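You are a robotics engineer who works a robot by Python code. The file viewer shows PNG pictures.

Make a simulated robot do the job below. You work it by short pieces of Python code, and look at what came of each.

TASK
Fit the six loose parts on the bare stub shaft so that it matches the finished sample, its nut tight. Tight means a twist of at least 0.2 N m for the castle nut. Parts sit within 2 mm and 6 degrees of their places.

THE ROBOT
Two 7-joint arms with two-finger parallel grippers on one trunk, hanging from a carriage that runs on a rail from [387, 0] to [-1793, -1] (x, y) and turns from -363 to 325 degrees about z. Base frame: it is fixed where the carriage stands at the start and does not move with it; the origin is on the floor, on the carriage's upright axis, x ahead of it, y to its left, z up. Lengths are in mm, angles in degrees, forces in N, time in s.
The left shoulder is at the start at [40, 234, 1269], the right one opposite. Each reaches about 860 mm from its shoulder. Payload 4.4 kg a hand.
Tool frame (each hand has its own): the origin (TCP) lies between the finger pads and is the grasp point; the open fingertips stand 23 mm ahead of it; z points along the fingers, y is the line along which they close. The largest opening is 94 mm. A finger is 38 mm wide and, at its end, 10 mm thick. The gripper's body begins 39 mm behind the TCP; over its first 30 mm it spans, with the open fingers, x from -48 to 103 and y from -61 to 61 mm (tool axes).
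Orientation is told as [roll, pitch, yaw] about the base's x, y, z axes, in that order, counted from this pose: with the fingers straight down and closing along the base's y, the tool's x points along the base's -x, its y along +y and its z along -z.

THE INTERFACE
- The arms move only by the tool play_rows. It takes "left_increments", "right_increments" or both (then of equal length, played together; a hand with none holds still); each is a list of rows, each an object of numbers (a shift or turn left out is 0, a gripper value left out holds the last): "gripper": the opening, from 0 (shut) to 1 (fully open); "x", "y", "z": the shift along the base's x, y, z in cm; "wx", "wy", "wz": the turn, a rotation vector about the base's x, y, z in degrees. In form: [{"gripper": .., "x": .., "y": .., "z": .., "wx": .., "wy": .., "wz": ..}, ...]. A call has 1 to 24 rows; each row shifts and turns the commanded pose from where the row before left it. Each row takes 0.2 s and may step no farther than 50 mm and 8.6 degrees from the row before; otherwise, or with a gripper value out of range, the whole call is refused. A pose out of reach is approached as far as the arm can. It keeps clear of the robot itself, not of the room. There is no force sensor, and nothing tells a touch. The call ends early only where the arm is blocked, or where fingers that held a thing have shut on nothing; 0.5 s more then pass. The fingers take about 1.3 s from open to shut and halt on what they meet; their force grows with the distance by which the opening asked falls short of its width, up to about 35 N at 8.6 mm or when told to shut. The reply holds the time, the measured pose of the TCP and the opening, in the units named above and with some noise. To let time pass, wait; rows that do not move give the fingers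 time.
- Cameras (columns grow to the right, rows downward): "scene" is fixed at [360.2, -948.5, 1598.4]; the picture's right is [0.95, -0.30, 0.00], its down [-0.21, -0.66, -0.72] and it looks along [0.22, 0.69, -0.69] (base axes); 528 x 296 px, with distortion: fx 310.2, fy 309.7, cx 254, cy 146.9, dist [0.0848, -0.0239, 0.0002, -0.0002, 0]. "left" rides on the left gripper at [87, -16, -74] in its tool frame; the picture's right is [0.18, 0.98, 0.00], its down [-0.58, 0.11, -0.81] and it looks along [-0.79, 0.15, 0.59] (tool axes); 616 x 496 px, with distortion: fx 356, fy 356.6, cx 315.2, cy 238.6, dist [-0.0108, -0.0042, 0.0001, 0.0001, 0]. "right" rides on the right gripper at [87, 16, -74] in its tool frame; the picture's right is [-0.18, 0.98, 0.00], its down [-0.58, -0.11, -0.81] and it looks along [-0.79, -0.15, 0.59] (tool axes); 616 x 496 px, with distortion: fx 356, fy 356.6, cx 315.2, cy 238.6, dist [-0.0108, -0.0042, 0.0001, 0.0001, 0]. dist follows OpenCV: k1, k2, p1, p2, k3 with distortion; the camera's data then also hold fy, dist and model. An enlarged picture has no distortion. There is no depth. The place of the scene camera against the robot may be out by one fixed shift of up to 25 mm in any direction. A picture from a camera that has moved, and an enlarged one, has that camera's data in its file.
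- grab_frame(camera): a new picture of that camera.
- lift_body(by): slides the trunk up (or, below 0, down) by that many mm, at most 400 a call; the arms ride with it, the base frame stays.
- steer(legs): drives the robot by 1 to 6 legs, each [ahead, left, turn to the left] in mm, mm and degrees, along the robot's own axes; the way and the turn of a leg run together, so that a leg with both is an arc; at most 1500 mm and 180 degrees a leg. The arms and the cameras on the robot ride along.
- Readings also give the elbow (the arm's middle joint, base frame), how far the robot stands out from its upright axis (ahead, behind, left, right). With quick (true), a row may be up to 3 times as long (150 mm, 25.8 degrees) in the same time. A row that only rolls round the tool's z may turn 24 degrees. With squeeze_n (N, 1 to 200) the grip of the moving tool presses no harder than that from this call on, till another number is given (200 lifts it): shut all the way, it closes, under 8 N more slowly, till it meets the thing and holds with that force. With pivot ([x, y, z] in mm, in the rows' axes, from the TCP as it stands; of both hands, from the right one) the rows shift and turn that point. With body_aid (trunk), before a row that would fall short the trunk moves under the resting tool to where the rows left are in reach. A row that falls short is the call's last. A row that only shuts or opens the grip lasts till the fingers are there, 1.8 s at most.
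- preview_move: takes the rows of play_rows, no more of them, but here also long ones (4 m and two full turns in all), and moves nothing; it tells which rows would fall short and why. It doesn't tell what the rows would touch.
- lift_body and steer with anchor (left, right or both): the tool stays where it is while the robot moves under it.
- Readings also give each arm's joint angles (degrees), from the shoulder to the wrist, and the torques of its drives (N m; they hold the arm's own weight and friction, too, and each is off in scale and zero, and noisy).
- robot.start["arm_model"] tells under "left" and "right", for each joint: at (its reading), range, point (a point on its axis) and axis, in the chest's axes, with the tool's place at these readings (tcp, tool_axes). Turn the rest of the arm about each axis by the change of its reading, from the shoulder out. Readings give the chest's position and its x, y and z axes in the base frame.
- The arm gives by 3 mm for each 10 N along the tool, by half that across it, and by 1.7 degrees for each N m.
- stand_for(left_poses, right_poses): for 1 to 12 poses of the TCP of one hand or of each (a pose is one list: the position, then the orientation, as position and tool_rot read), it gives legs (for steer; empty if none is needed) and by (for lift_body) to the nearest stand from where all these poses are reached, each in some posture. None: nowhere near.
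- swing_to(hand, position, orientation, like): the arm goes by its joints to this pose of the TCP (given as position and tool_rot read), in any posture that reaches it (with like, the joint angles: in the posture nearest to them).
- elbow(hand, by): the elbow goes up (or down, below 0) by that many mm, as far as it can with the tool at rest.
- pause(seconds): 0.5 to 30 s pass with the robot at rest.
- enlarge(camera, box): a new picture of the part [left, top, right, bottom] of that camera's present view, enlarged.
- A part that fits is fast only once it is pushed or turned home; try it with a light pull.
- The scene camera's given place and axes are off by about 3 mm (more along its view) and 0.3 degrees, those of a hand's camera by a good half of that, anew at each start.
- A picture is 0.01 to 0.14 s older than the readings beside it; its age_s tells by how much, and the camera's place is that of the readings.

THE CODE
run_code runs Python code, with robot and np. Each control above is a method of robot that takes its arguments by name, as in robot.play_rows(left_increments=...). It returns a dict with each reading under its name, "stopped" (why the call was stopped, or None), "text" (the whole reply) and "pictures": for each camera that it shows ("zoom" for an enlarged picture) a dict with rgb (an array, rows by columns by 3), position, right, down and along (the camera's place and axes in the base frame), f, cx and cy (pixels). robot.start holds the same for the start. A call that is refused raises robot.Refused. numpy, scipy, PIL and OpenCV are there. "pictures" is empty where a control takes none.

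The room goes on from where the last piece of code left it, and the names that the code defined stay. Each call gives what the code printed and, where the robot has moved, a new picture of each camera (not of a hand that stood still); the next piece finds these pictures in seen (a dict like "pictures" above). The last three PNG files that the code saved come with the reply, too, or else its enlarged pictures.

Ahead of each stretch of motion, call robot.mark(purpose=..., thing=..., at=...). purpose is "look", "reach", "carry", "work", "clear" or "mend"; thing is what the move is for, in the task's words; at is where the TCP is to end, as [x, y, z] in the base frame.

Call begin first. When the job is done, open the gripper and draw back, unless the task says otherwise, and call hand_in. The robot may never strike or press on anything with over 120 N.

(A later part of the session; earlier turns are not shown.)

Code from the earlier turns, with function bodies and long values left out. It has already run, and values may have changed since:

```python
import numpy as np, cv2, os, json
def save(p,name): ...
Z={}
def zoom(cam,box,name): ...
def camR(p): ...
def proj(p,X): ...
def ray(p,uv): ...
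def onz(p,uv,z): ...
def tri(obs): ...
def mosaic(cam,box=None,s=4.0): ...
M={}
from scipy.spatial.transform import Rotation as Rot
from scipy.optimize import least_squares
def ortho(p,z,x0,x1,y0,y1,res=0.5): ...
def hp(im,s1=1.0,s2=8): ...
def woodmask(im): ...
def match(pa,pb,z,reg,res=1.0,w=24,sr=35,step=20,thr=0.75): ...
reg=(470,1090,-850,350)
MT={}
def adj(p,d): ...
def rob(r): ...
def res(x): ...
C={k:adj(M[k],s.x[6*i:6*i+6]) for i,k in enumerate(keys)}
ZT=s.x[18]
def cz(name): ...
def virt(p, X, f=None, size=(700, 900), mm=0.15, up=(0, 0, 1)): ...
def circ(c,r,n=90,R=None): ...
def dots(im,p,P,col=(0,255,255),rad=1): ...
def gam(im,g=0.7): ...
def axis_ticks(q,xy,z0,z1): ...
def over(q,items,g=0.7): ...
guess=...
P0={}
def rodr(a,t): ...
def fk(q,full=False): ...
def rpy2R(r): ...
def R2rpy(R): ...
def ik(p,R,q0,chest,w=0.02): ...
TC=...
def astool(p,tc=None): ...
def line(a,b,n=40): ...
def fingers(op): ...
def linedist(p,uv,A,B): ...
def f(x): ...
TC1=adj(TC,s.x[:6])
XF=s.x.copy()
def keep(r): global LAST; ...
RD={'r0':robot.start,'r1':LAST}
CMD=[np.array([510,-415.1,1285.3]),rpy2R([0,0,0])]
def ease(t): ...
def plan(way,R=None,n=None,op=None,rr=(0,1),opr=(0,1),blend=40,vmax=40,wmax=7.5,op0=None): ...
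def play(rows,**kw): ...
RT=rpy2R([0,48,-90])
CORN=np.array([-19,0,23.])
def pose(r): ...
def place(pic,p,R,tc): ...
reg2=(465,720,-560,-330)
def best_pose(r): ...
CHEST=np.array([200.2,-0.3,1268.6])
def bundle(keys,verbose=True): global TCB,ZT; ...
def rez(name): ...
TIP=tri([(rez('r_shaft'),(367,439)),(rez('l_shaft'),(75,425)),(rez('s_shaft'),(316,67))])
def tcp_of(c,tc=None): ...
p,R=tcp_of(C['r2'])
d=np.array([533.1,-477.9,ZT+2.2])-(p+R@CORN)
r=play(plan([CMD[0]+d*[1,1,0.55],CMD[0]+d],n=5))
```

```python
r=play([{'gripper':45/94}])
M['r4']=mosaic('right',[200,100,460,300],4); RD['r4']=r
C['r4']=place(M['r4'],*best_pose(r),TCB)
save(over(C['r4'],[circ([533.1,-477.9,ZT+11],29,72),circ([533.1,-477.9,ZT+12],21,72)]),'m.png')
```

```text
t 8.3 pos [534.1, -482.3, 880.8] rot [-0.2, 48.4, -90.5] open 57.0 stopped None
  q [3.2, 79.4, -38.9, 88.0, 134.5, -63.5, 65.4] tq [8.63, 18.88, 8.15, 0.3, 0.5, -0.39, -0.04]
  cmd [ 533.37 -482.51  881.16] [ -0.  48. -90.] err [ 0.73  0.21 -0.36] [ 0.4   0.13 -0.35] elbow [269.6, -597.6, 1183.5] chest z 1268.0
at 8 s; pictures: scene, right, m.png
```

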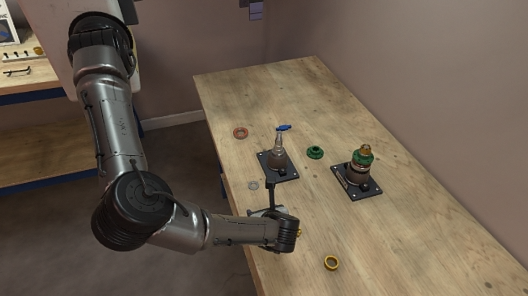

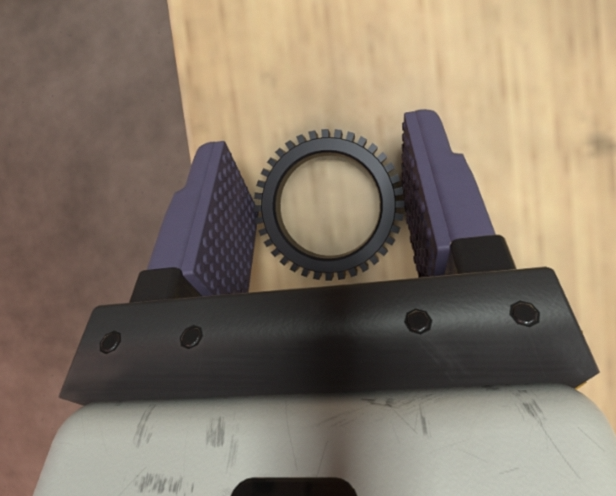

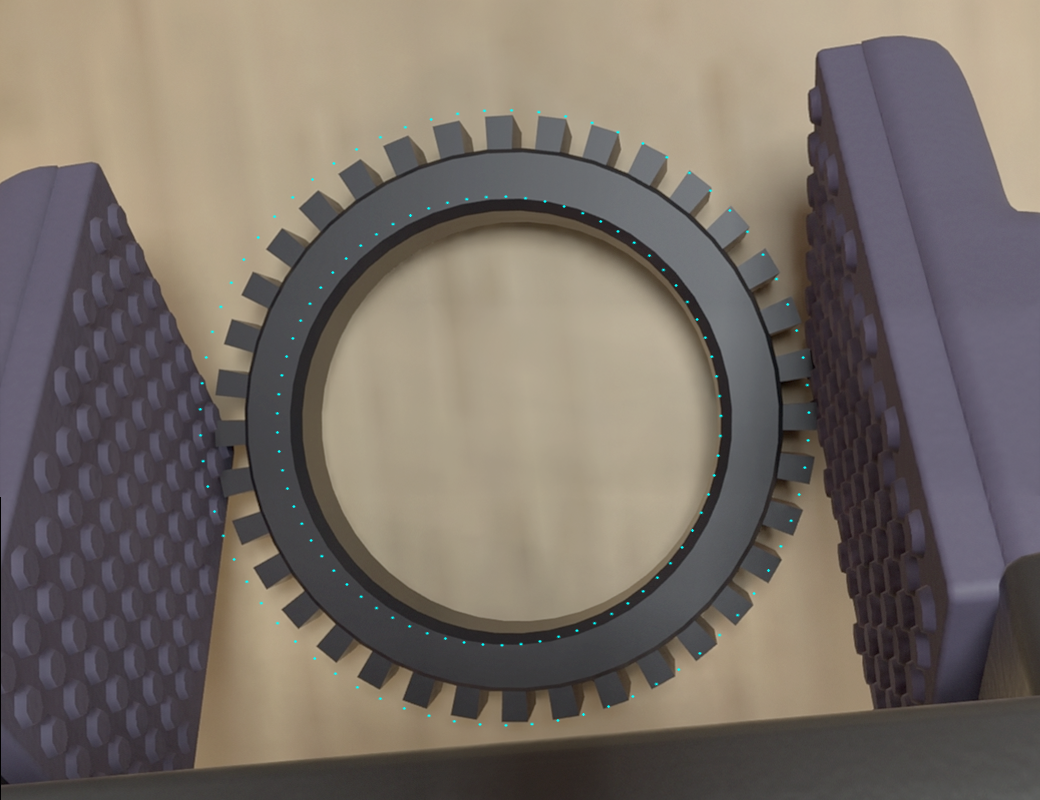

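```python
from scipy.ndimage import map_coordinates, gaussian_filter1d
def edges(p,c,r,w=1.0,sign=0,R=None,n=180,ang=None,ch=None,minq=0.3):
    g=p['rgb'].astype(np.float32)@np.array(ch if ch is not None else [1/3,1/3,1/3],np.float32)
    A=np.radians(np.linspace(0,360,n,endpoint=False) if ang is None else ang); rr=np.linspace(r-w,r+w,61); out=[]; st=[]
    R=np.eye(3) if R is None else R
    for a in A:
        d=R@[np.cos(a),np.sin(a),0]; uv=proj(p,np.array(c)+rr[:,None]*d)
        if uv.min()<1 or uv[:,0].max()>g.shape[1]-2 or uv[:,1].max()>g.shape[0]-2: continue
        L=np.linalg.norm(uv[-1]-uv[0])
        v=gaussian_filter1d(map_coordinates(g,uv[:,::-1].T,order=1),max(1,60/L*0.8),order=1,mode='nearest')*60/L
        v=abs(v) if sign==0 else v*sign; i=v.argmax()
        if 0<i<60: out.append(uv[i]); st.append(v[i])
    out=np.array(out); st=np.array(st)
    return out[st>minq*np.median(st)]
def fitc(p,c,r,w=1.0,sign=0,**kw):
    c=np.array(c,float)
    for ww in (w,min(w,0.4)):
        uv=edges(p,c,r,ww,sign,**kw); P=onz(p,uv,c[2])[:,:2]
        s=least_squares(lambda x:(np.linalg.norm(P-x[:2],axis=1)-x[2])/0.05,np.r_[c[:2],r],loss='soft_l1')
        s=least_squares(lambda x:(np.linalg.norm(P-x[:2],axis=1)-x[2])/0.05,s.x,loss='cauchy')
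        c[:2]=s.x[:2]; r=s.x[2]
    print('circle',c,'r',round(r,3),'n',len(uv),'med',round(np.median(abs(s.fun))*.05,3))
    return c,r,uv
c0=onz(C['r4'],(521,421),ZT+1)[0]
c,rb,_=fitc(C['r4'],c0,20,1,-1)
c2,rt,_=fitc(C['r4'],c+[0,0,10],20,.4,-1)
p,R=best_pose(RD['r4']); HOLD=R.T@(np.r_[c[:2],ZT]-p); print(HOLD)
SH=TIP[0][:2].copy(); ZTIP=TIP[0][2]
off=-RT@HOLD
end=np.r_[SH,ZTIP+12]+off
robot.mark(purpose='carry',thing='toothed ring',at=[float(v) for v in np.r_[SH,ZT+62]+off])
rows=plan([CMD[0]+[0,0,90],np.array([590,-385,ZTIP+22])+off,end],blend=60,vmax=32)
print(len(rows),robot.preview_move(right_increments=rows)['text'])
r=play(rows)
M['r5']=mosaic('right',[0,0,616,300],3); RD['r5']=r
C['r5']=place(M['r5'],*best_pose(r),TCB)
save(M['r5']['rgb'][100:,400:1600],'m.png')
```

```text
circle [ 534.19 -477.99  850.14] r 20.356 n 149 med 0.054
circle [ 534.23 -478.12  860.14] r 19.902 n 180 med 0.013
[-20.56   0.69  24.29]
14 every row is in reach
t 11.6 pos [644.1, -303.5, 1038.3] rot [-0.1, 48.3, -90.5] open 57.0 stopped None
  q [29.4, 64.7, -33.6, 108.4, 111.1, -71.3, 115.8] tq [13.4, 11.75, 9.84, 2.09, 0.69, 0.43, -0.1]
  cmd [ 643.96 -303.05 1038.73] [ -0.  48. -90.] err [ 0.14 -0.45 -0.43] [ 0.3   0.07 -0.43] elbow [352.5, -563.1, 1128.7] chest z 1268.0
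at 12 s; pictures: scene, right, m.png
```

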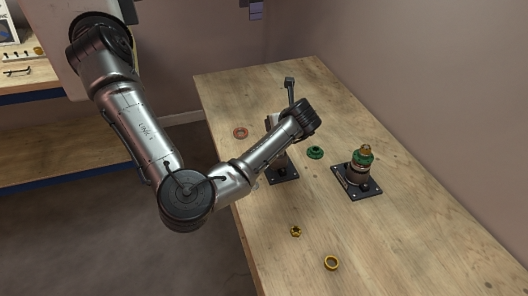

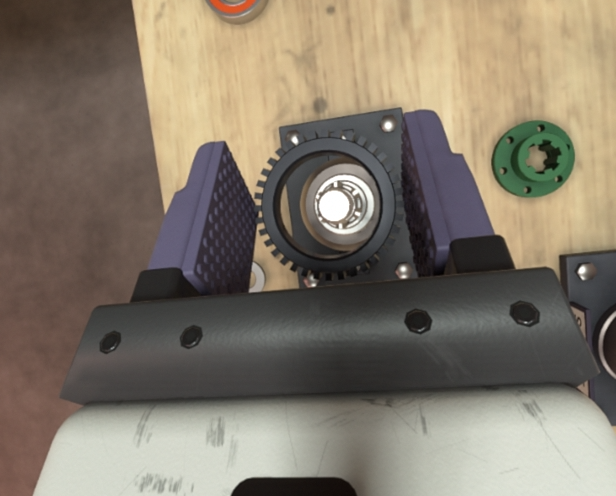

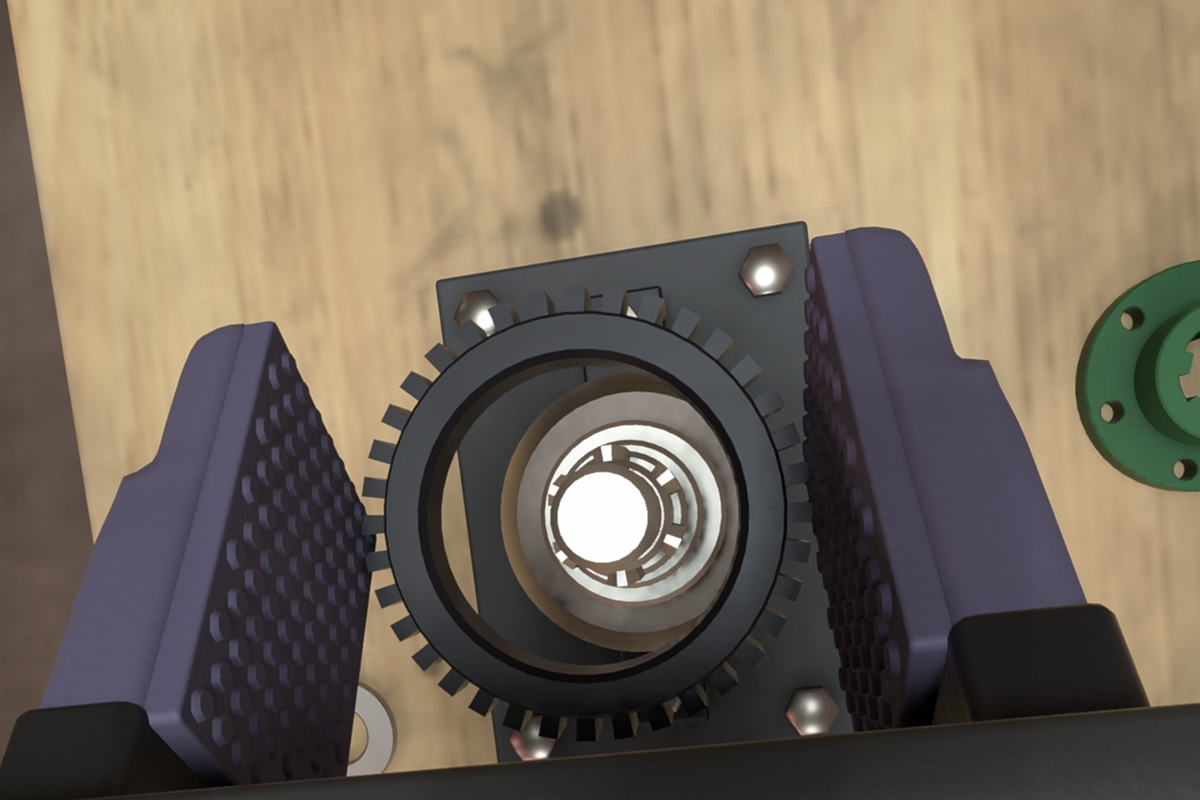

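```python
reg5=(465,900,-420,-60)
for a in ['s0','r1','l0']: MT[a,'r5']=match(C[a],C['r5'],ZT,reg5,res=0.7,sr=12,step=20,thr=.7); print(len(MT[a,'r5']))
MT['r2','r3']=match(C['r2'],C['r3'],ZT,(465,720,-500,-330),res=0.4,sr=12,step=20,thr=.7); print(len(MT['r2','r3']))
bundle(['s0','l0','r0','r1','r2','r3','r5'])
def wz(box,c,cam='right'):
    p=robot.enlarge(camera=cam,box=[int(v) for v in box])['pictures']['zoom']; p.update({k:c[k] for k in ('position','right','down','along')}); return p
TIP=tri([(rez('r_shaft'),(367,439)),(rez('l_shaft'),(75,425)),(rez('s_shaft'),(316,67)),(C['r5'],(1002,618))]); print(TIP)
SH=TIP[0][:2].copy(); ZTIP=TIP[0][2]
z5=wz([290,163,393,246],C['r5']); zh5=wz([482,117,585,200],C['r5'])
def top(p,c,z,half,res=0.06):
    # seen from above: x to the right, y up
    return np.ascontiguousarray(ortho(p,z,c[0]-half,c[0]+half,c[1]-half,c[1]+half,res).transpose(1,0,2)[::-1])
fitc(z5,[*SH,ZTIP],6.6,.7,-1); fitc(z5,[*SH,ZT+74],18.7,.7,-1); fitc(z5,[*SH,ZT+62],26.8,.7,0)
HUB=onz(zh5,(308,250),ZT+7)[0][:2]
c,r_,_=fitc(zh5,[*HUB,ZT+4],28,3,1); c,r_,_=fitc(zh5,c,r_,1,1); HUB=c[:2]
save(np.hstack([top(z5,SH,ZT+124,21,.06),gam(top(zh5,HUB,ZT+22,35,.1))]),'m.png')
```

```text
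60
16
15
28
ZT 848.9753389904627 0.8323122811301364 he [ 0.76 -0.88  0.78  0.19  0.26  0.05] [0.43 0.39 0.78 0.04 0.05 0.08]
[[ 0.48  0.78  0.49  0.24  0.7  -0.1 ]
 [-0.19 -0.25  1.02 -0.34  0.24 -0.16]
 [ 0.79  0.02 -0.27  0.58 -0.21 -0.55]
 [-1.05  1.05 -0.73  0.17  0.15 -0.62]
 [ 0.77 -0.83  0.72 -0.06 -0.61  0.07]
 [-0.24 -0.2   0.74  0.16  0.22 -0.31]
 [-0.26 -0.05 -0.59  0.27  0.08  1.68]] 0.28407241926843696
(array([ 645.14, -299.27,  995.25]), [0.48260558339216925, 0.3975404929314825, 0.5152334639519306, 0.5165286426573584])
circle [ 645.2  -299.7   995.25] r 6.62 n 180 med 0.014
circle [ 645.25 -299.58  922.98] r 18.767 n 180 med 0.014
circle [ 645.26 -299.56  910.98] r 26.946 n 127 med 0.017
circle [ 790.08 -282.92  852.98] r 30.045 n 103 med 0.163
circle [ 790.09 -282.91  852.98] r 30.036 n 104 med 0.157
at 12 s; pictures: m.png
```

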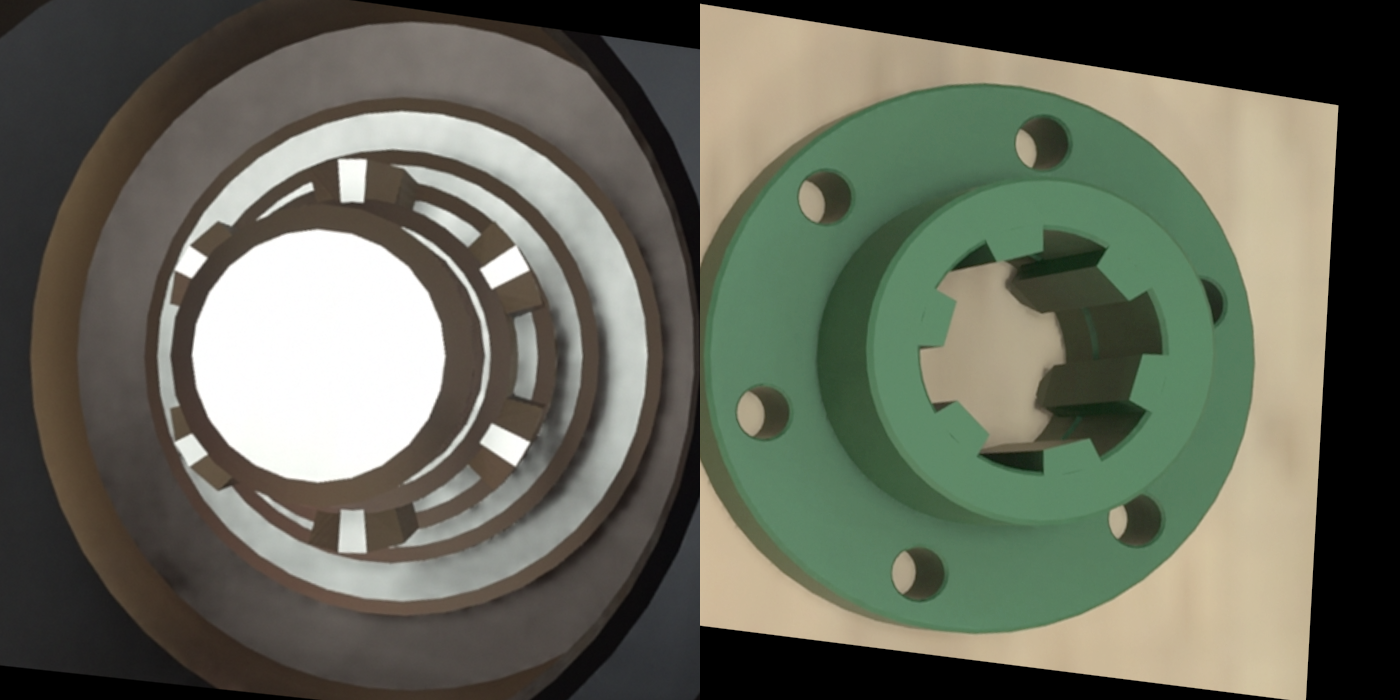

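```python
SH=np.array([645.24,-299.6]); ZTIP=995.2
def fit3(p,sets,c,R=None,freeR=False):
    """sets: (uv, r, h): edge points of circles of one body; gives its base centre and tilt"""
    R=np.eye(3) if R is None else R
    def f(x):
        Rb=Rot.from_rotvec([x[3],x[4],0],degrees=True).as_matrix()@R; n=Rb[:,2]; out=[]
        for i,(uv,r,h) in enumerate(sets):
            o=x[:3]+n*h; d=ray(p,uv); t=((o-p['position'])@n)/(d@n)
            out.append((np.linalg.norm(p['position']+d*t[:,None]-o,axis=1)-r-(x[5+i] if i and freeR else 0))/0.02)
        return np.r_[np.concatenate(out),x[5:]*0.01]
    s=least_squares(f,np.r_[c,0,0,np.zeros(len(sets))],loss='soft_l1'); s=least_squares(f,s.x,loss='cauchy')
    print('body',s.x[:3],'tilt',s.x[3:5],'dr',s.x[5:],'med',round(np.median(abs(s.fun))*.02,3)); return s.x
def ringpose(c):
    p,R=tcp_of(c); b=p+R@HOLD
    c1,r1,u1=fitc(c,b+[0,0,11],19.9,.5,-1); c2,r2,u2=fitc(c,b+[0,0,12],20.9,.5,1); c3,r3,u3=fitc(c,b+[0,0,12],25.4,.5,-1)
    print('pred',b); return fit3(c,[(u1,19.9,11),(u2,r2,12),(u3,r3,12)],b,freeR=True)
C['r4']=place(M['r4'],*best_pose(RD['r4']),TCB)
ringpose(C['r4']); x=ringpose(C['r5']); print(tcp_of(C['r5'])[0]-CMD[0])
```

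```text
circle [ 534.18 -478.39  860.14] r 19.918 n 180 med 0.011
circle [ 534.17 -478.4   861.14] r 20.876 n 180 med 0.012
circle [ 534.18 -478.38  861.14] r 25.054 n 176 med 0.014
pred [ 534.19 -477.99  849.14]
body [ 534.18 -478.35  849.25] tilt [0.29 0.08] dr [-0.   -0.02 -0.02] med 0.011
circle [ 644.45 -299.51 1017.8 ] r 19.912 n 167 med 0.016
circle [ 644.44 -299.5  1018.8 ] r 20.86 n 180 med 0.012
circle [ 644.47 -299.49 1018.8 ] r 25.047 n 150 med 0.014
pred [ 644.46 -299.15 1006.8 ]
body [ 644.54 -299.5  1006.94] tilt [ 0.03 -0.49] dr [-0.   -0.01 -0.01] med 0.013
[-0.17 -0.57 -0.42]
at 12 s; pictures: none, as the robot has not moved
```

```python
d=np.r_[SH,ZT+78]-x[:3]
r=play(plan([CMD[0]+d],n=6))
M['r6']=mosaic('right',[200,100,460,300],4); RD['r6']=r
C['r6']=place(M['r6'],*best_pose(r),TCB)
x=ringpose(C['r6']); fitc(C['r6'],[*SH,ZTIP],6.6,.9,-1); fitc(C['r6'],[*SH,ZT+74],18.7,.7,-1)
save(M['r6'],'m.png')
```

```text
t 13.2 pos [645.2, -302.7, 958.2] rot [-0.1, 48.3, -90.3] open 57.0 stopped None
  q [24.0, 60.5, -36.4, 102.2, 107.4, -67.5, 107.7] tq [13.31, 12.5, 9.54, 2.88, 0.73, 0.31, -0.06]
  cmd [ 644.66 -303.15  958.76] [ -0.  48. -90.] err [ 0.54  0.45 -0.56] [ 0.3   0.07 -0.23] elbow [343.1, -549.4, 1094.3] chest z 1268.0
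circle [ 645.44 -298.41  937.71] r 19.914 n 148 med 0.013
circle [ 645.44 -298.41  938.71] r 20.873 n 140 med 0.012
circle [ 645.44 -298.41  938.71] r 25.058 n 147 med 0.014
pred [ 645.44 -298.03  926.71]
body [ 645.44 -298.39  926.79] tilt [0.15 0.06] dr [ 0.   -0.02 -0.02] med 0.012
circle [ 645.36 -299.61  995.2 ] r 6.639 n 180 med 0.013
circle [ 645.42 -299.6   922.98] r 18.761 n 115 med 0.015
at 13 s; pictures: scene, right, m.png
```

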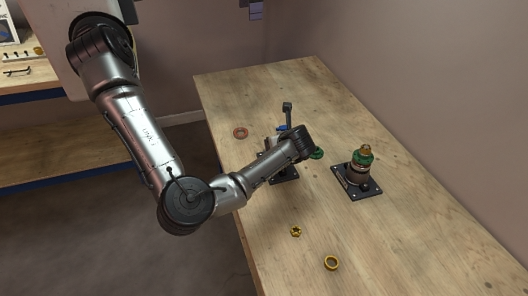

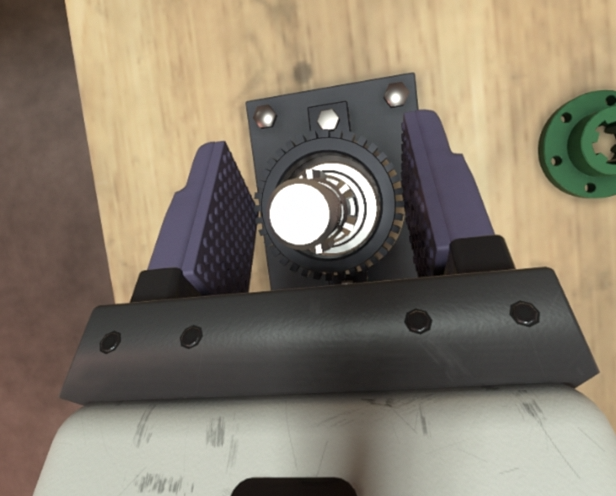

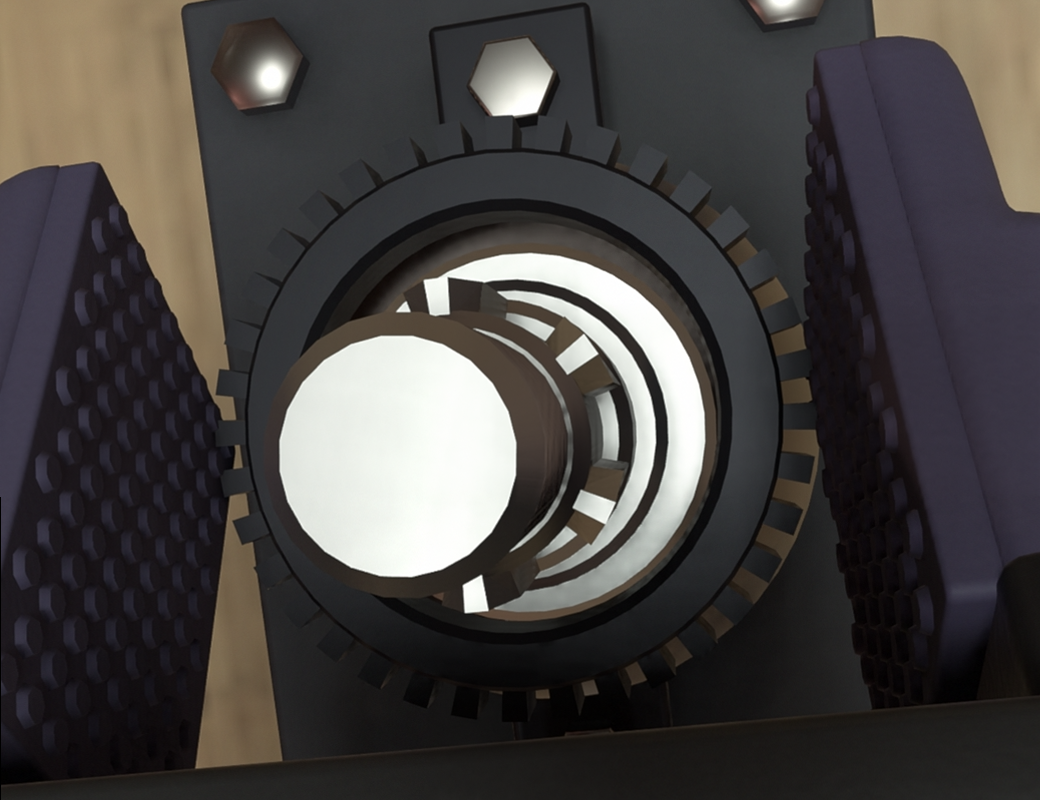

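```python
def look(k,r,box=[200,100,460,300],s=4):
    M[k]=mosaic('right',box,s); RD[k]=r; C[k]=place(M[k],*best_pose(r),TCB); return C[k]
def tipfix(c,w=.9):
    """shift the camera so that the shaft's tip (r 6.62) is where it is known to be"""
    cc,rr,_=fitc(c,[*SH,ZTIP],6.62,w,-1); X=c['position']+(cc-c['position'])*6.62/rr
    d=np.r_[SH,ZTIP]-X; print('camera fix',d); c['position']=c['position']+d
r=play([{'y':-.12,'z':-.15},{'z':-.25},{'z':-.3},{'z':-.35},{'z':-.3},{'z':-.25},{'z':-.15}])
c=look('r7',r); tipfix(c); x=ringpose(c); print('ring base over bench',x[2]-ZT); fitc(c,[*SH,ZT+74],18.7,.5,-1)
save(c,'m.png')
```

```text
t 14.8 pos [646.0, -302.3, 942.9] rot [-0.3, 48.3, -90.6] open 57.0 stopped None
  q [23.2, 59.6, -36.8, 100.5, 106.9, -67.1, 106.0] tq [11.14, 12.25, 7.82, 1.64, -0.07, 0.2, -0.18]
  cmd [ 644.66 -304.35  941.26] [ -0.  48. -90.] err [1.34 2.05 1.64] [ 0.3   0.2  -0.38] elbow [343.7, -547.8, 1088.3] chest z 1268.1
circle [ 645.84 -298.5   995.2 ] r 6.696 n 180 med 0.016
camera fix [-0.77 -1.09 -0.7 ]
circle [ 645.17 -299.71  921.76] r 19.936 n 119 med 0.014
circle [ 645.26 -300.09  922.76] r 20.876 n 121 med 0.012
circle [ 645.27 -300.09  922.76] r 25.057 n 116 med 0.013
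pred [ 645.24 -299.72  910.76]
body [ 645.   -300.06  908.61] tilt [0.15 0.18] dr [0.   0.33 0.4 ] med 0.018
ring base over bench 59.63408501537617
circle [ 645.21 -299.7   922.98] r 18.719 n 108 med 0.015
at 15 s; pictures: scene, right, m.png
```

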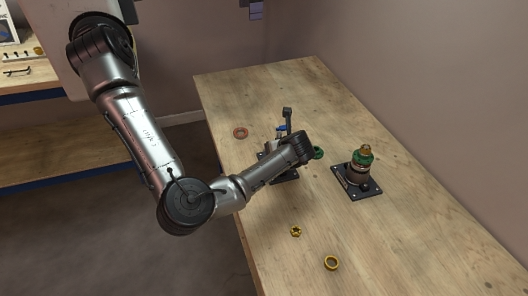

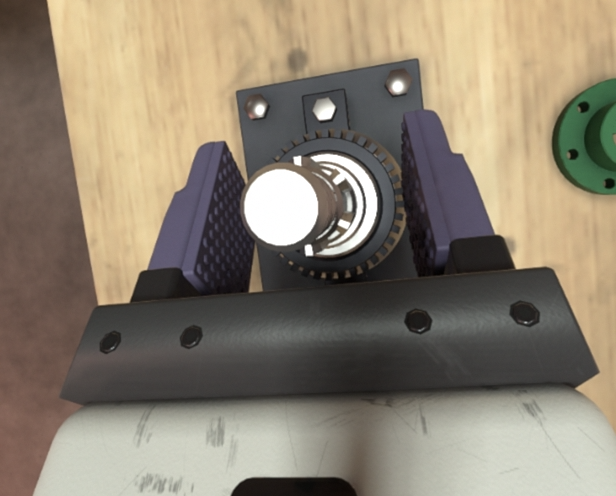

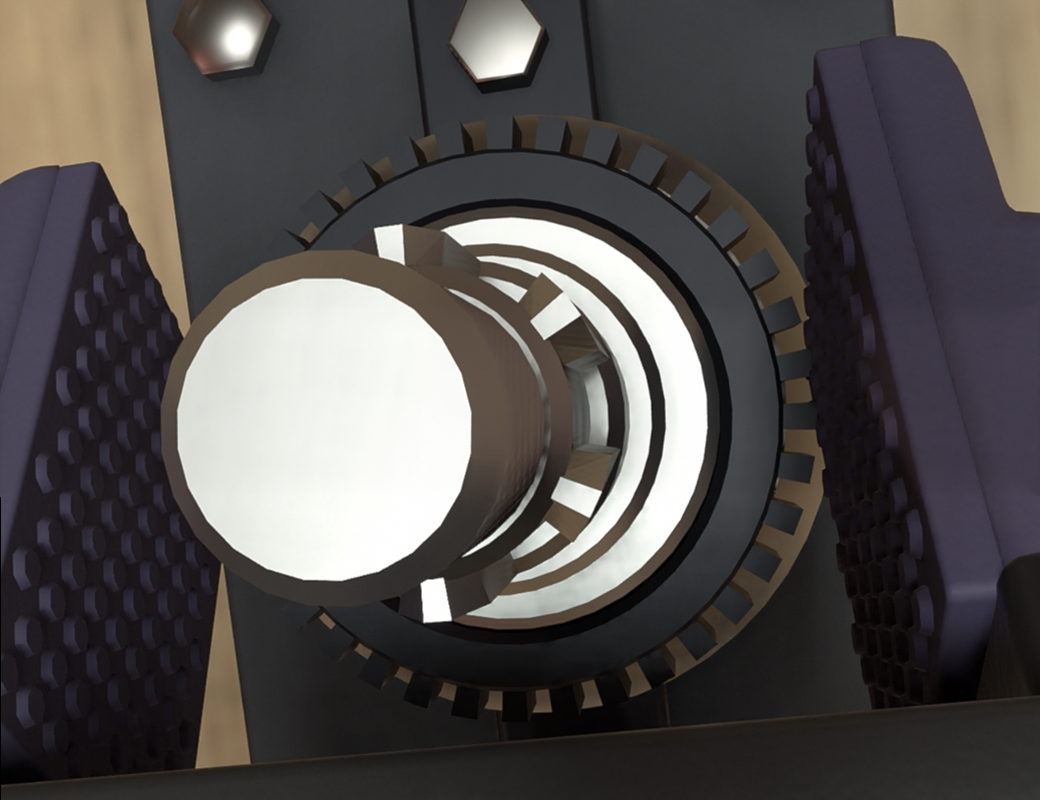

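```python
def obst(xy,prof):
    return np.vstack([circ([*xy,ZT+h],r,16) for r,h0,h1 in prof for h in np.linspace(h0,h1,max(2,int((h1-h0)/6)))])
OB=np.vstack([obst(SH,[(8,126,146),(12,104,126),(34,10,50)]),obst([854,-427],[(17,110,148),(34,10,110)])])
def boxes(op): return [((-19,op/2,-39),(19,op/2+14,23)),((-19,-op/2-14,-39),(19,-op/2,23)),((-27,-61,-58),(27,61,-39)),((-55,-61,-125),(36,61,-57)),((-65,-65,-225),(65,65,-115)),((70,-5,-110),(112,37,-60))]
def clear(rows,op,ob=None):
    ob=OB if ob is None else ob; p,R=CMD[0].copy(),CMD[1].copy(); out=[]
    for w in rows:
        m=1e9
        for _ in range(3):
            p=p+10/3*np.array([w.get(k,0) for k in 'xyz']); R=Rot.from_rotvec([w.get(k,0)/3 for k in ('wx','wy','wz')],degrees=True).as_matrix()@R
            L=(ob-p)@R
            for lo,hi in boxes(op): m=min(m,np.linalg.norm(np.maximum(0,np.maximum(np.array(lo)-L,L-np.array(hi))),axis=1).min())
        out.append(round(m))
    print('clearance',out)
for k,(u,v,h) in guess.items():
    P0[k]=onz(C['s0'],(u,v),ZT+h)[0][:2]; print(k,P0[k])
RB=rpy2R([0,48,-105])
tgt=np.r_[P0['bearing']+[-1,0],ZT+45]-RB@CORN
rows=plan([CMD[0]+[0,0,112],[590,-170,1045],tgt],RB,blend=45,rr=(0.25,.8),vmax=34,op=80,opr=(.3,1))
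print(len(rows),robot.preview_move(right_increments=rows)['text']); clear(rows,76)
```

```text
ring [ 531.93 -480.13]
bearing [ 574.35 -113.4 ]
spacer [ 655.14 -650.12]
hub [ 788.55 -284.23]
washer [ 547.01 -354.77]
nut [ 606.78 -543.52]
15 every row is in reach
clearance [8, 12, 25, 25, 28, 33, 46, 49, 46, 45, 36, 33, 35, 37, 39]
at 15 s; pictures: scene
```

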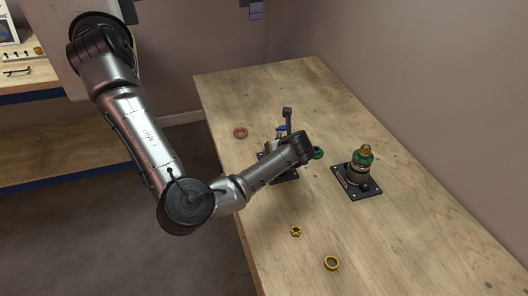

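```python
def fl(v): return [round(float(a),1) for a in v]
robot.mark(purpose='clear',thing='toothed ring',at=fl(CMD[0]))
r=play([{'gripper':80/94}])
robot.mark(purpose='reach',thing='bearing',at=fl(tgt-[0,0,42]))
r=play(rows)
c=look('r8',r,[0,0,616,300],3)
cc,rr_,_=fitc(c,[*P0['bearing'],ZT+14],24.7,2.5,1,ch=[-.5,0,1]); fitc(c,cc,17.8,1,-1,ch=[-.5,0,1]); fitc(c,cc,16,.6,0);fitc(c,cc-[0,0,1],15,.5,0)
save(c['rgb'][300:,500:1500],'m.png')
```

```text
t 15.5 pos [644.9, -303.3, 941.1] rot [-0.2, 48.0, -90.4] open 79.9 stopped None
  q [23.2, 59.5, -36.9, 100.4, 106.6, -67.1, 105.9] tq [12.65, 12.78, 9.23, 3.31, 0.64, 0.21, -0.07]
  cmd [ 644.66 -304.35  941.26] [ -0.  48. -90.] err [ 0.24  1.05 -0.16] [ 0.    0.13 -0.25] elbow [343.7, -547.8, 1088.3] chest z 1267.9
t 19.0 pos [571.3, -117.7, 922.4] rot [0.2, 48.1, -104.7] open 79.9 stopped None
  q [18.6, 47.7, -48.6, 124.7, 62.2, -50.4, 156.5] tq [11.1, 6.33, 6.64, 4.73, 0.07, 0.56, 0.01]
  cmd [ 572.21 -117.63  923.49] [  -0.   48. -105.] err [-0.91 -0.07 -1.09] [ 0.06 -0.15  0.15] elbow [346.8, -494.6, 1019.2] chest z 1268.0
circle [ 574.86 -111.3   862.98] r 24.089 n 180 med 0.057
circle [ 574.62 -111.43  862.98] r 17.948 n 180 med 0.014
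circle [ 574.62 -111.42  862.98] r 16.126 n 163 med 0.012
circle [ 574.6  -111.39  861.98] r 15.117 n 157 med 0.023
at 19 s; pictures: scene, right, m.png
```

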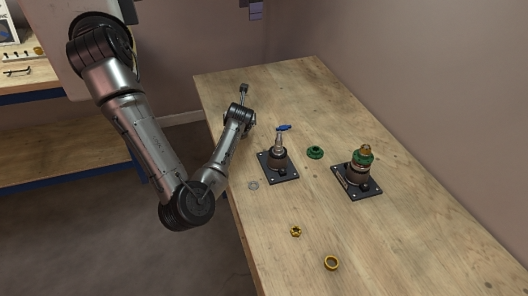

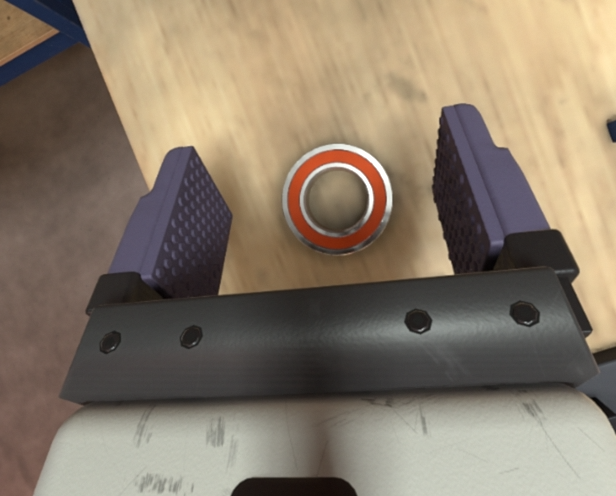

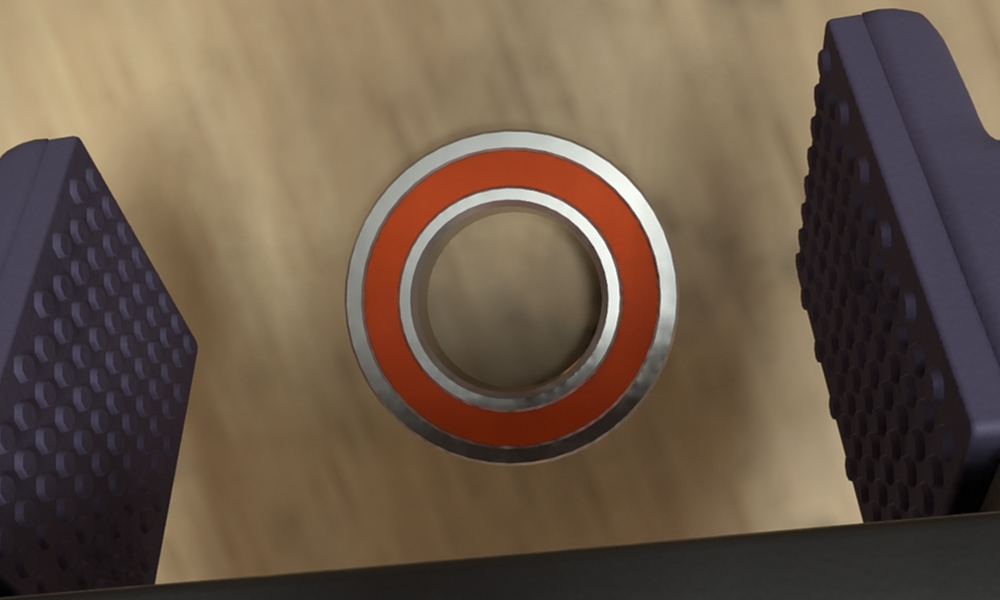

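```python
def scene(X,name,half=26,items=[],mm=0.14,size=(620,760)):
    u,v=proj(dict(robot.start['pictures']['scene'],**{k:C['s0'][k] for k in ('position','right','down','along')}),X)[0]
    p=wz([u-half*1.7,v-half,u+half*1.7,v+half],C['s0'],'scene'); q=virt(p,X,size=size,mm=mm)
    im=over(q,items,0.8)
    if name: save(im,name)
    return q,im
scene([*SH,945],'s.png',items=[circ([*SH,ZT+73],28.8,36)])
p,R=tcp_of(c); d=np.array([574.6,-111.4,ZT+3.6])-(p+R@(CORN+[0,0.7,0])); print(d)
rows=plan([CMD[0]+d*[1,1,0.55],CMD[0]+d],n=4,op=72); clear(rows,80)
r=play(rows)
c=look('r9',r); cc,_,_=fitc(c,[574.6,-111.4,ZT+14],17.9,2,-1,ch=[-.5,0,1]); p,R=tcp_of(c); print('corner',p+R@CORN)
save(c,'m.png')
```

```text
[  1.03   1.83 -41.16]
clearance [41, 40, 33, 29]
t 20.3 pos [571.8, -115.4, 882.1] rot [0.1, 48.1, -104.7] open 72.0 stopped None
  q [16.3, 45.9, -50.3, 119.1, 61.9, -46.7, 151.3] tq [10.53, 6.73, 6.61, 5.49, 0.15, 0.53, -0.01]
  cmd [ 573.24 -115.8   882.33] [  -0.   48. -105.] err [-1.44  0.4  -0.23] [ 0.08 -0.09  0.23] elbow [336.7, -487.4, 1005.7] chest z 1268.0
circle [ 573.44 -111.42  862.98] r 17.878 n 142 med 0.012
corner [ 573.44 -111.29  852.41]
at 20 s; pictures: scene, right, s.png, m.png
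```

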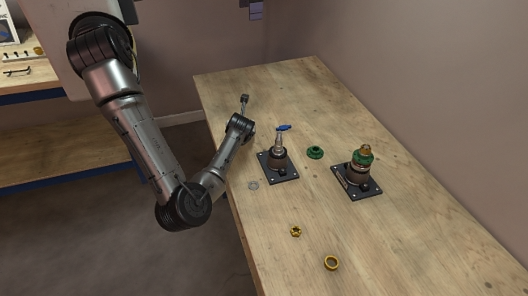

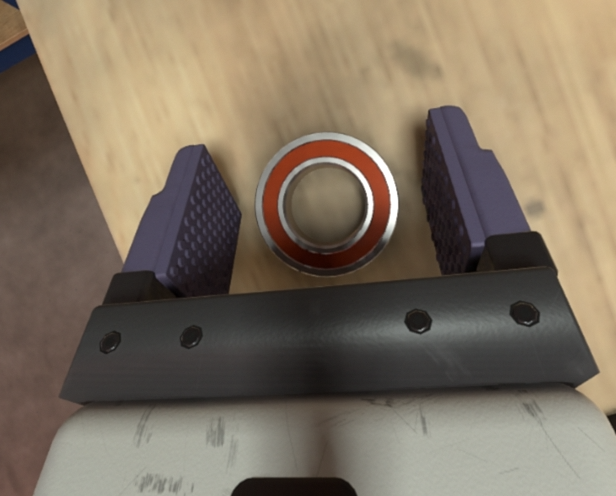

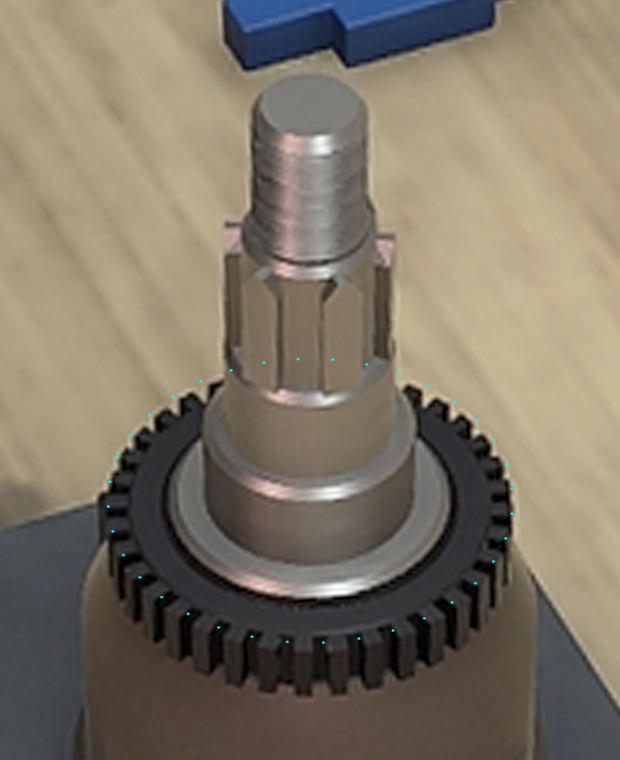

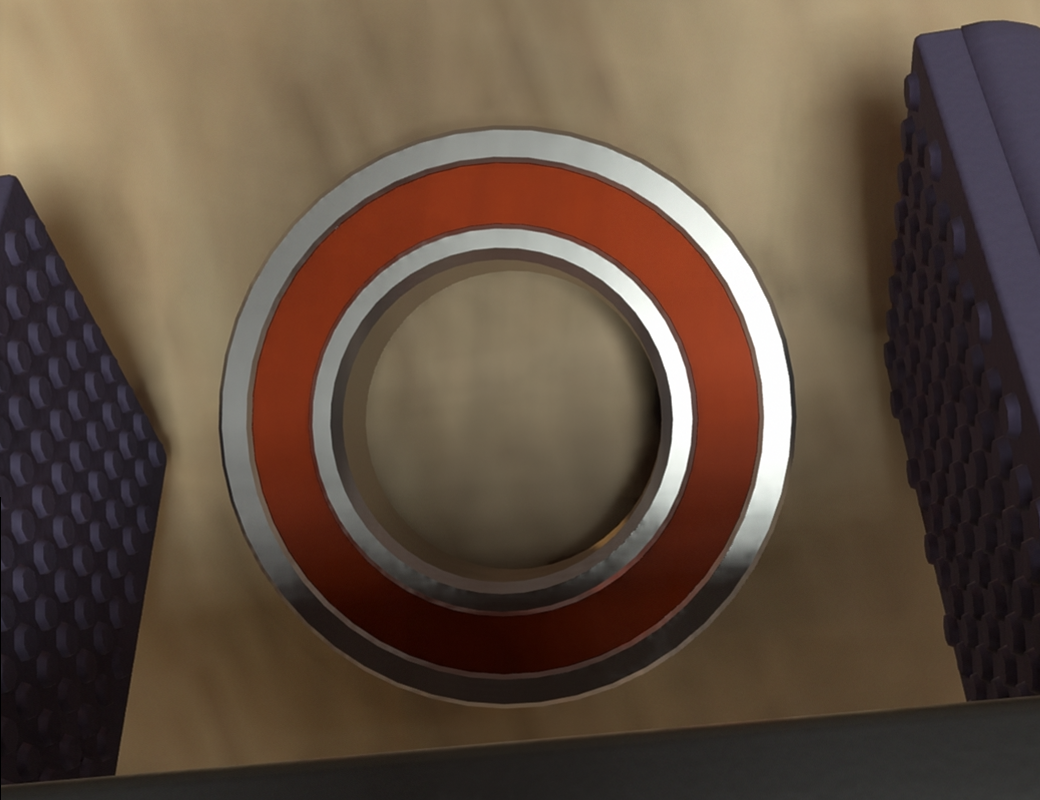

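```python
r=play([{'gripper':43/94}])
c=look('r10',r); cc,rb1,_=fitc(c,[574,-111.4,ZT+14],17.9,2,-1,ch=[-.5,0,1]); _,rb2,_=fitc(c,cc,24.1,1,1,ch=[-.5,0,1])
p,R=tcp_of(c); HOLD=R.T@(np.r_[cc[:2],ZT]-p); UP=R.T@[0,0,1]; print(HOLD)
assert 52<r['right_opening']<56
def bpose(c):
    p,R=tcp_of(c); b=p+R@HOLD
    c1,r1,u1=fitc(c,b+[0,0,14],rb1,1,-1,ch=[-.5,0,1]); c2,r2,u2=fitc(c,b+[0,0,14],rb2,1,1,ch=[-.5,0,1])
    print('pred',b,R@UP); return fit3(c,[(u2,rb2,14),(u1,rb1,14)],b,freeR=True)
off=-RB@HOLD
end=np.r_[SH,ZTIP+6]+off
robot.mark(purpose='carry',thing='bearing',at=fl(np.r_[SH,ZT+74]+off))
rows=plan([CMD[0]+[0,0,150],np.array([630,-262,ZTIP+26])+off,end],blend=60,vmax=32)
print(len(rows),robot.preview_move(right_increments=rows)['text']); clear(rows,55)
```

```text
t 21.3 pos [571.7, -115.4, 882.1] rot [0.1, 48.1, -104.7] open 54.2 stopped None
  q [16.3, 45.9, -50.3, 119.1, 61.9, -46.7, 151.4] tq [10.76, 6.27, 6.51, 5.46, 0.13, 0.56, -0.02]
  cmd [ 573.24 -115.8   882.33] [  -0.   48. -105.] err [-1.54  0.4  -0.23] [ 0.08 -0.09  0.23] elbow [336.7, -487.4, 1005.7] chest z 1268.0
circle [ 573.9  -111.51  862.98] r 17.88 n 142 med 0.009
circle [ 574.11 -111.31  862.98] r 24.075 n 180 med 0.052
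[-21.61   0.54  25.24]
15 every row is in reach
clearance [30, 38, 40, 42, 46, 54, 62, 56, 46, 47, 49, 35, 25, 20, 20]
at 21 s; pictures: scene, right, 188_zoom.png, 189_zoom.png, 190_zoom.png
```

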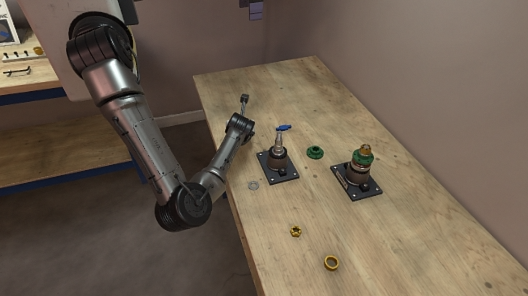

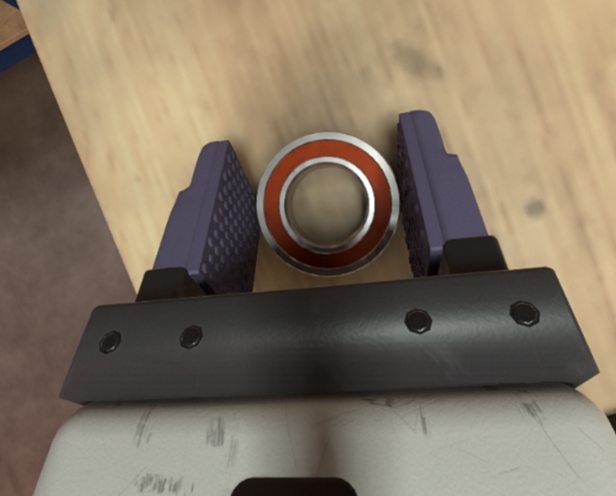

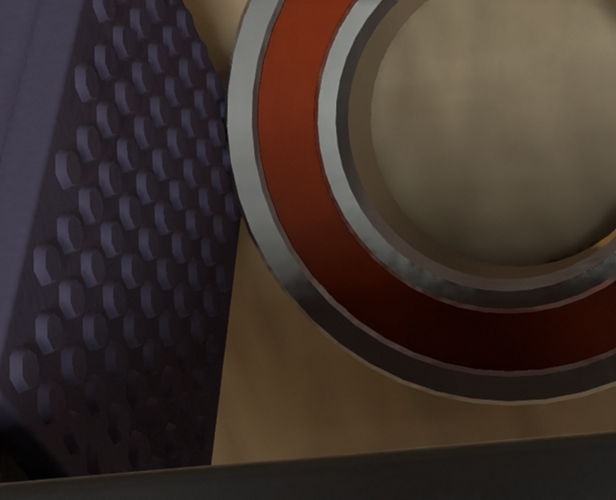

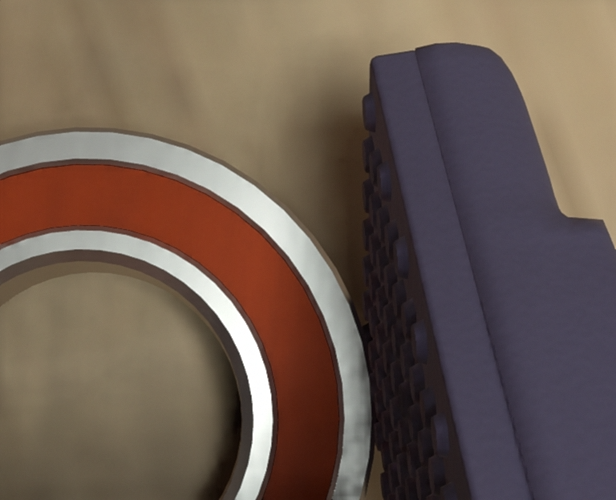

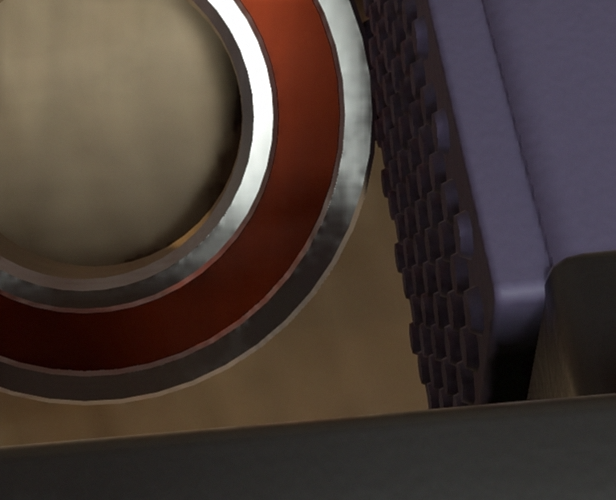

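```python
off=-RT@HOLD
end=np.r_[SH,ZTIP+6]+off
rows=plan([CMD[0]+[0,0,150],np.array([630,-262,ZTIP+26])+off,end],RT,rr=(.2,.85),blend=60,vmax=32); clear(rows,55)
r=play(rows)
c=look('r11',r); tipfix(c,2); x=bpose(c)
save(c,'m.png')
```

```text
clearance [30, 38, 40, 41, 44, 50, 58, 59, 49, 48, 50, 40, 29, 22, 21]
t 24.7 pos [646.5, -303.5, 1035.4] rot [0.0, 48.2, -89.8] open 54.2 stopped None
  q [28.8, 64.1, -33.2, 107.8, 110.8, -71.8, 114.9] tq [13.87, 12.67, 9.76, 2.81, 0.65, 0.38, 0.0]
  cmd [ 644.7  -303.89 1034.15] [ -0.  48. -90.] err [1.8  0.39 1.25] [0.2 0.  0.2] elbow [349.4, -565.6, 1124.5] chest z 1268.0
circle [ 645.54 -299.24  995.2 ] r 6.688 n 180 med 0.014
camera fix [-0.45 -0.36 -1.56]
circle [ 645.45 -299.79 1014.24] r 17.88 n 180 med 0.013
circle [ 645.44 -299.8  1014.24] r 24.334 n 146 med 0.013
pred [ 645.43 -299.75 1000.24] [ 0. -0.  1.]
body [ 645.53 -299.79 1001.58] tilt [-0.01  0.35] dr [ 0.   -0.19] med 0.011
at 25 s; pictures: scene, right, m.png
```

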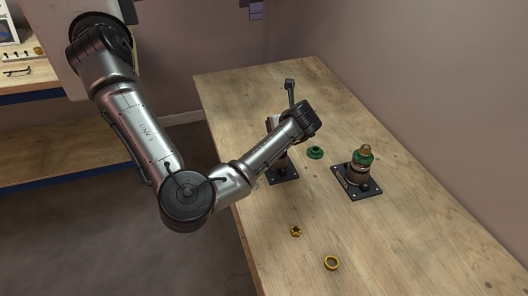

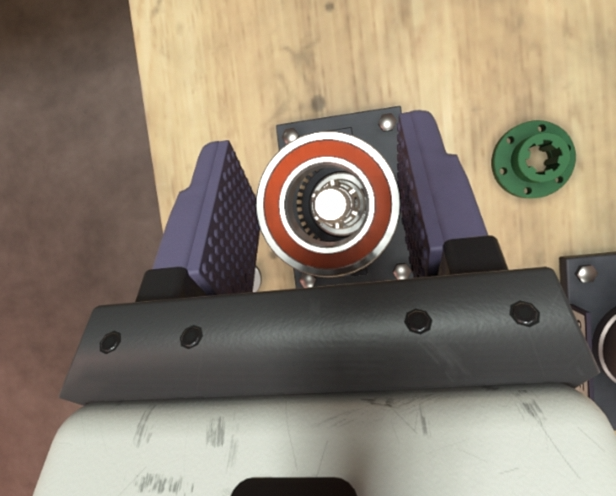

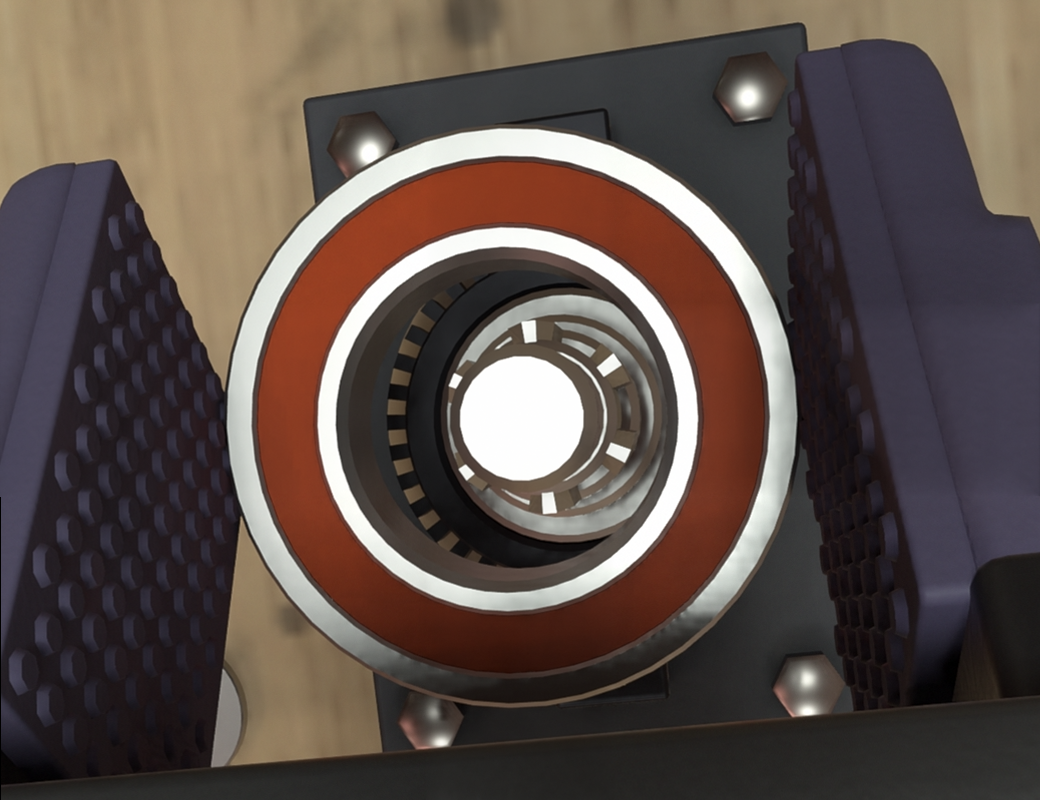

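```python
rb2=24.334
r=play(plan([CMD[0]+[-.1,-.4,-60]],n=6))
c=look('r12',r); tipfix(c,2); x=bpose(c); print(x[2]-ZT)
save(c,'m.png')
```

```text
t 26.4 pos [643.6, -302.3, 974.0] rot [-0.1, 48.2, -89.8] open 54.2 stopped None
  q [24.6, 61.3, -35.2, 103.5, 107.8, -68.8, 109.1] tq [14.45, 12.9, 9.68, 3.2, 0.67, 0.26, -0.01]
  cmd [ 644.6  -304.3   974.15] [ -0.  48. -90.] err [-1.    2.   -0.15] [0.2  0.07 0.27] elbow [346.6, -551.0, 1100.9] chest z 1267.9
circle [ 644.87 -298.85  995.2 ] r 6.691 n 180 med 0.014
camera fix [ 0.21 -0.74 -0.99]
circle [ 644.7  -299.66  954.27] r 17.881 n 180 med 0.011
circle [ 644.68 -299.68  954.27] r 24.335 n 153 med 0.013
pred [ 644.67 -299.63  940.27] [ 0. -0.  1.]
body [ 644.6  -299.67  940.19] tilt [-0.01  0.45] dr [0. 0.] med 0.011
91.21336537234617
at 26 s; pictures: scene, right, m.png
```

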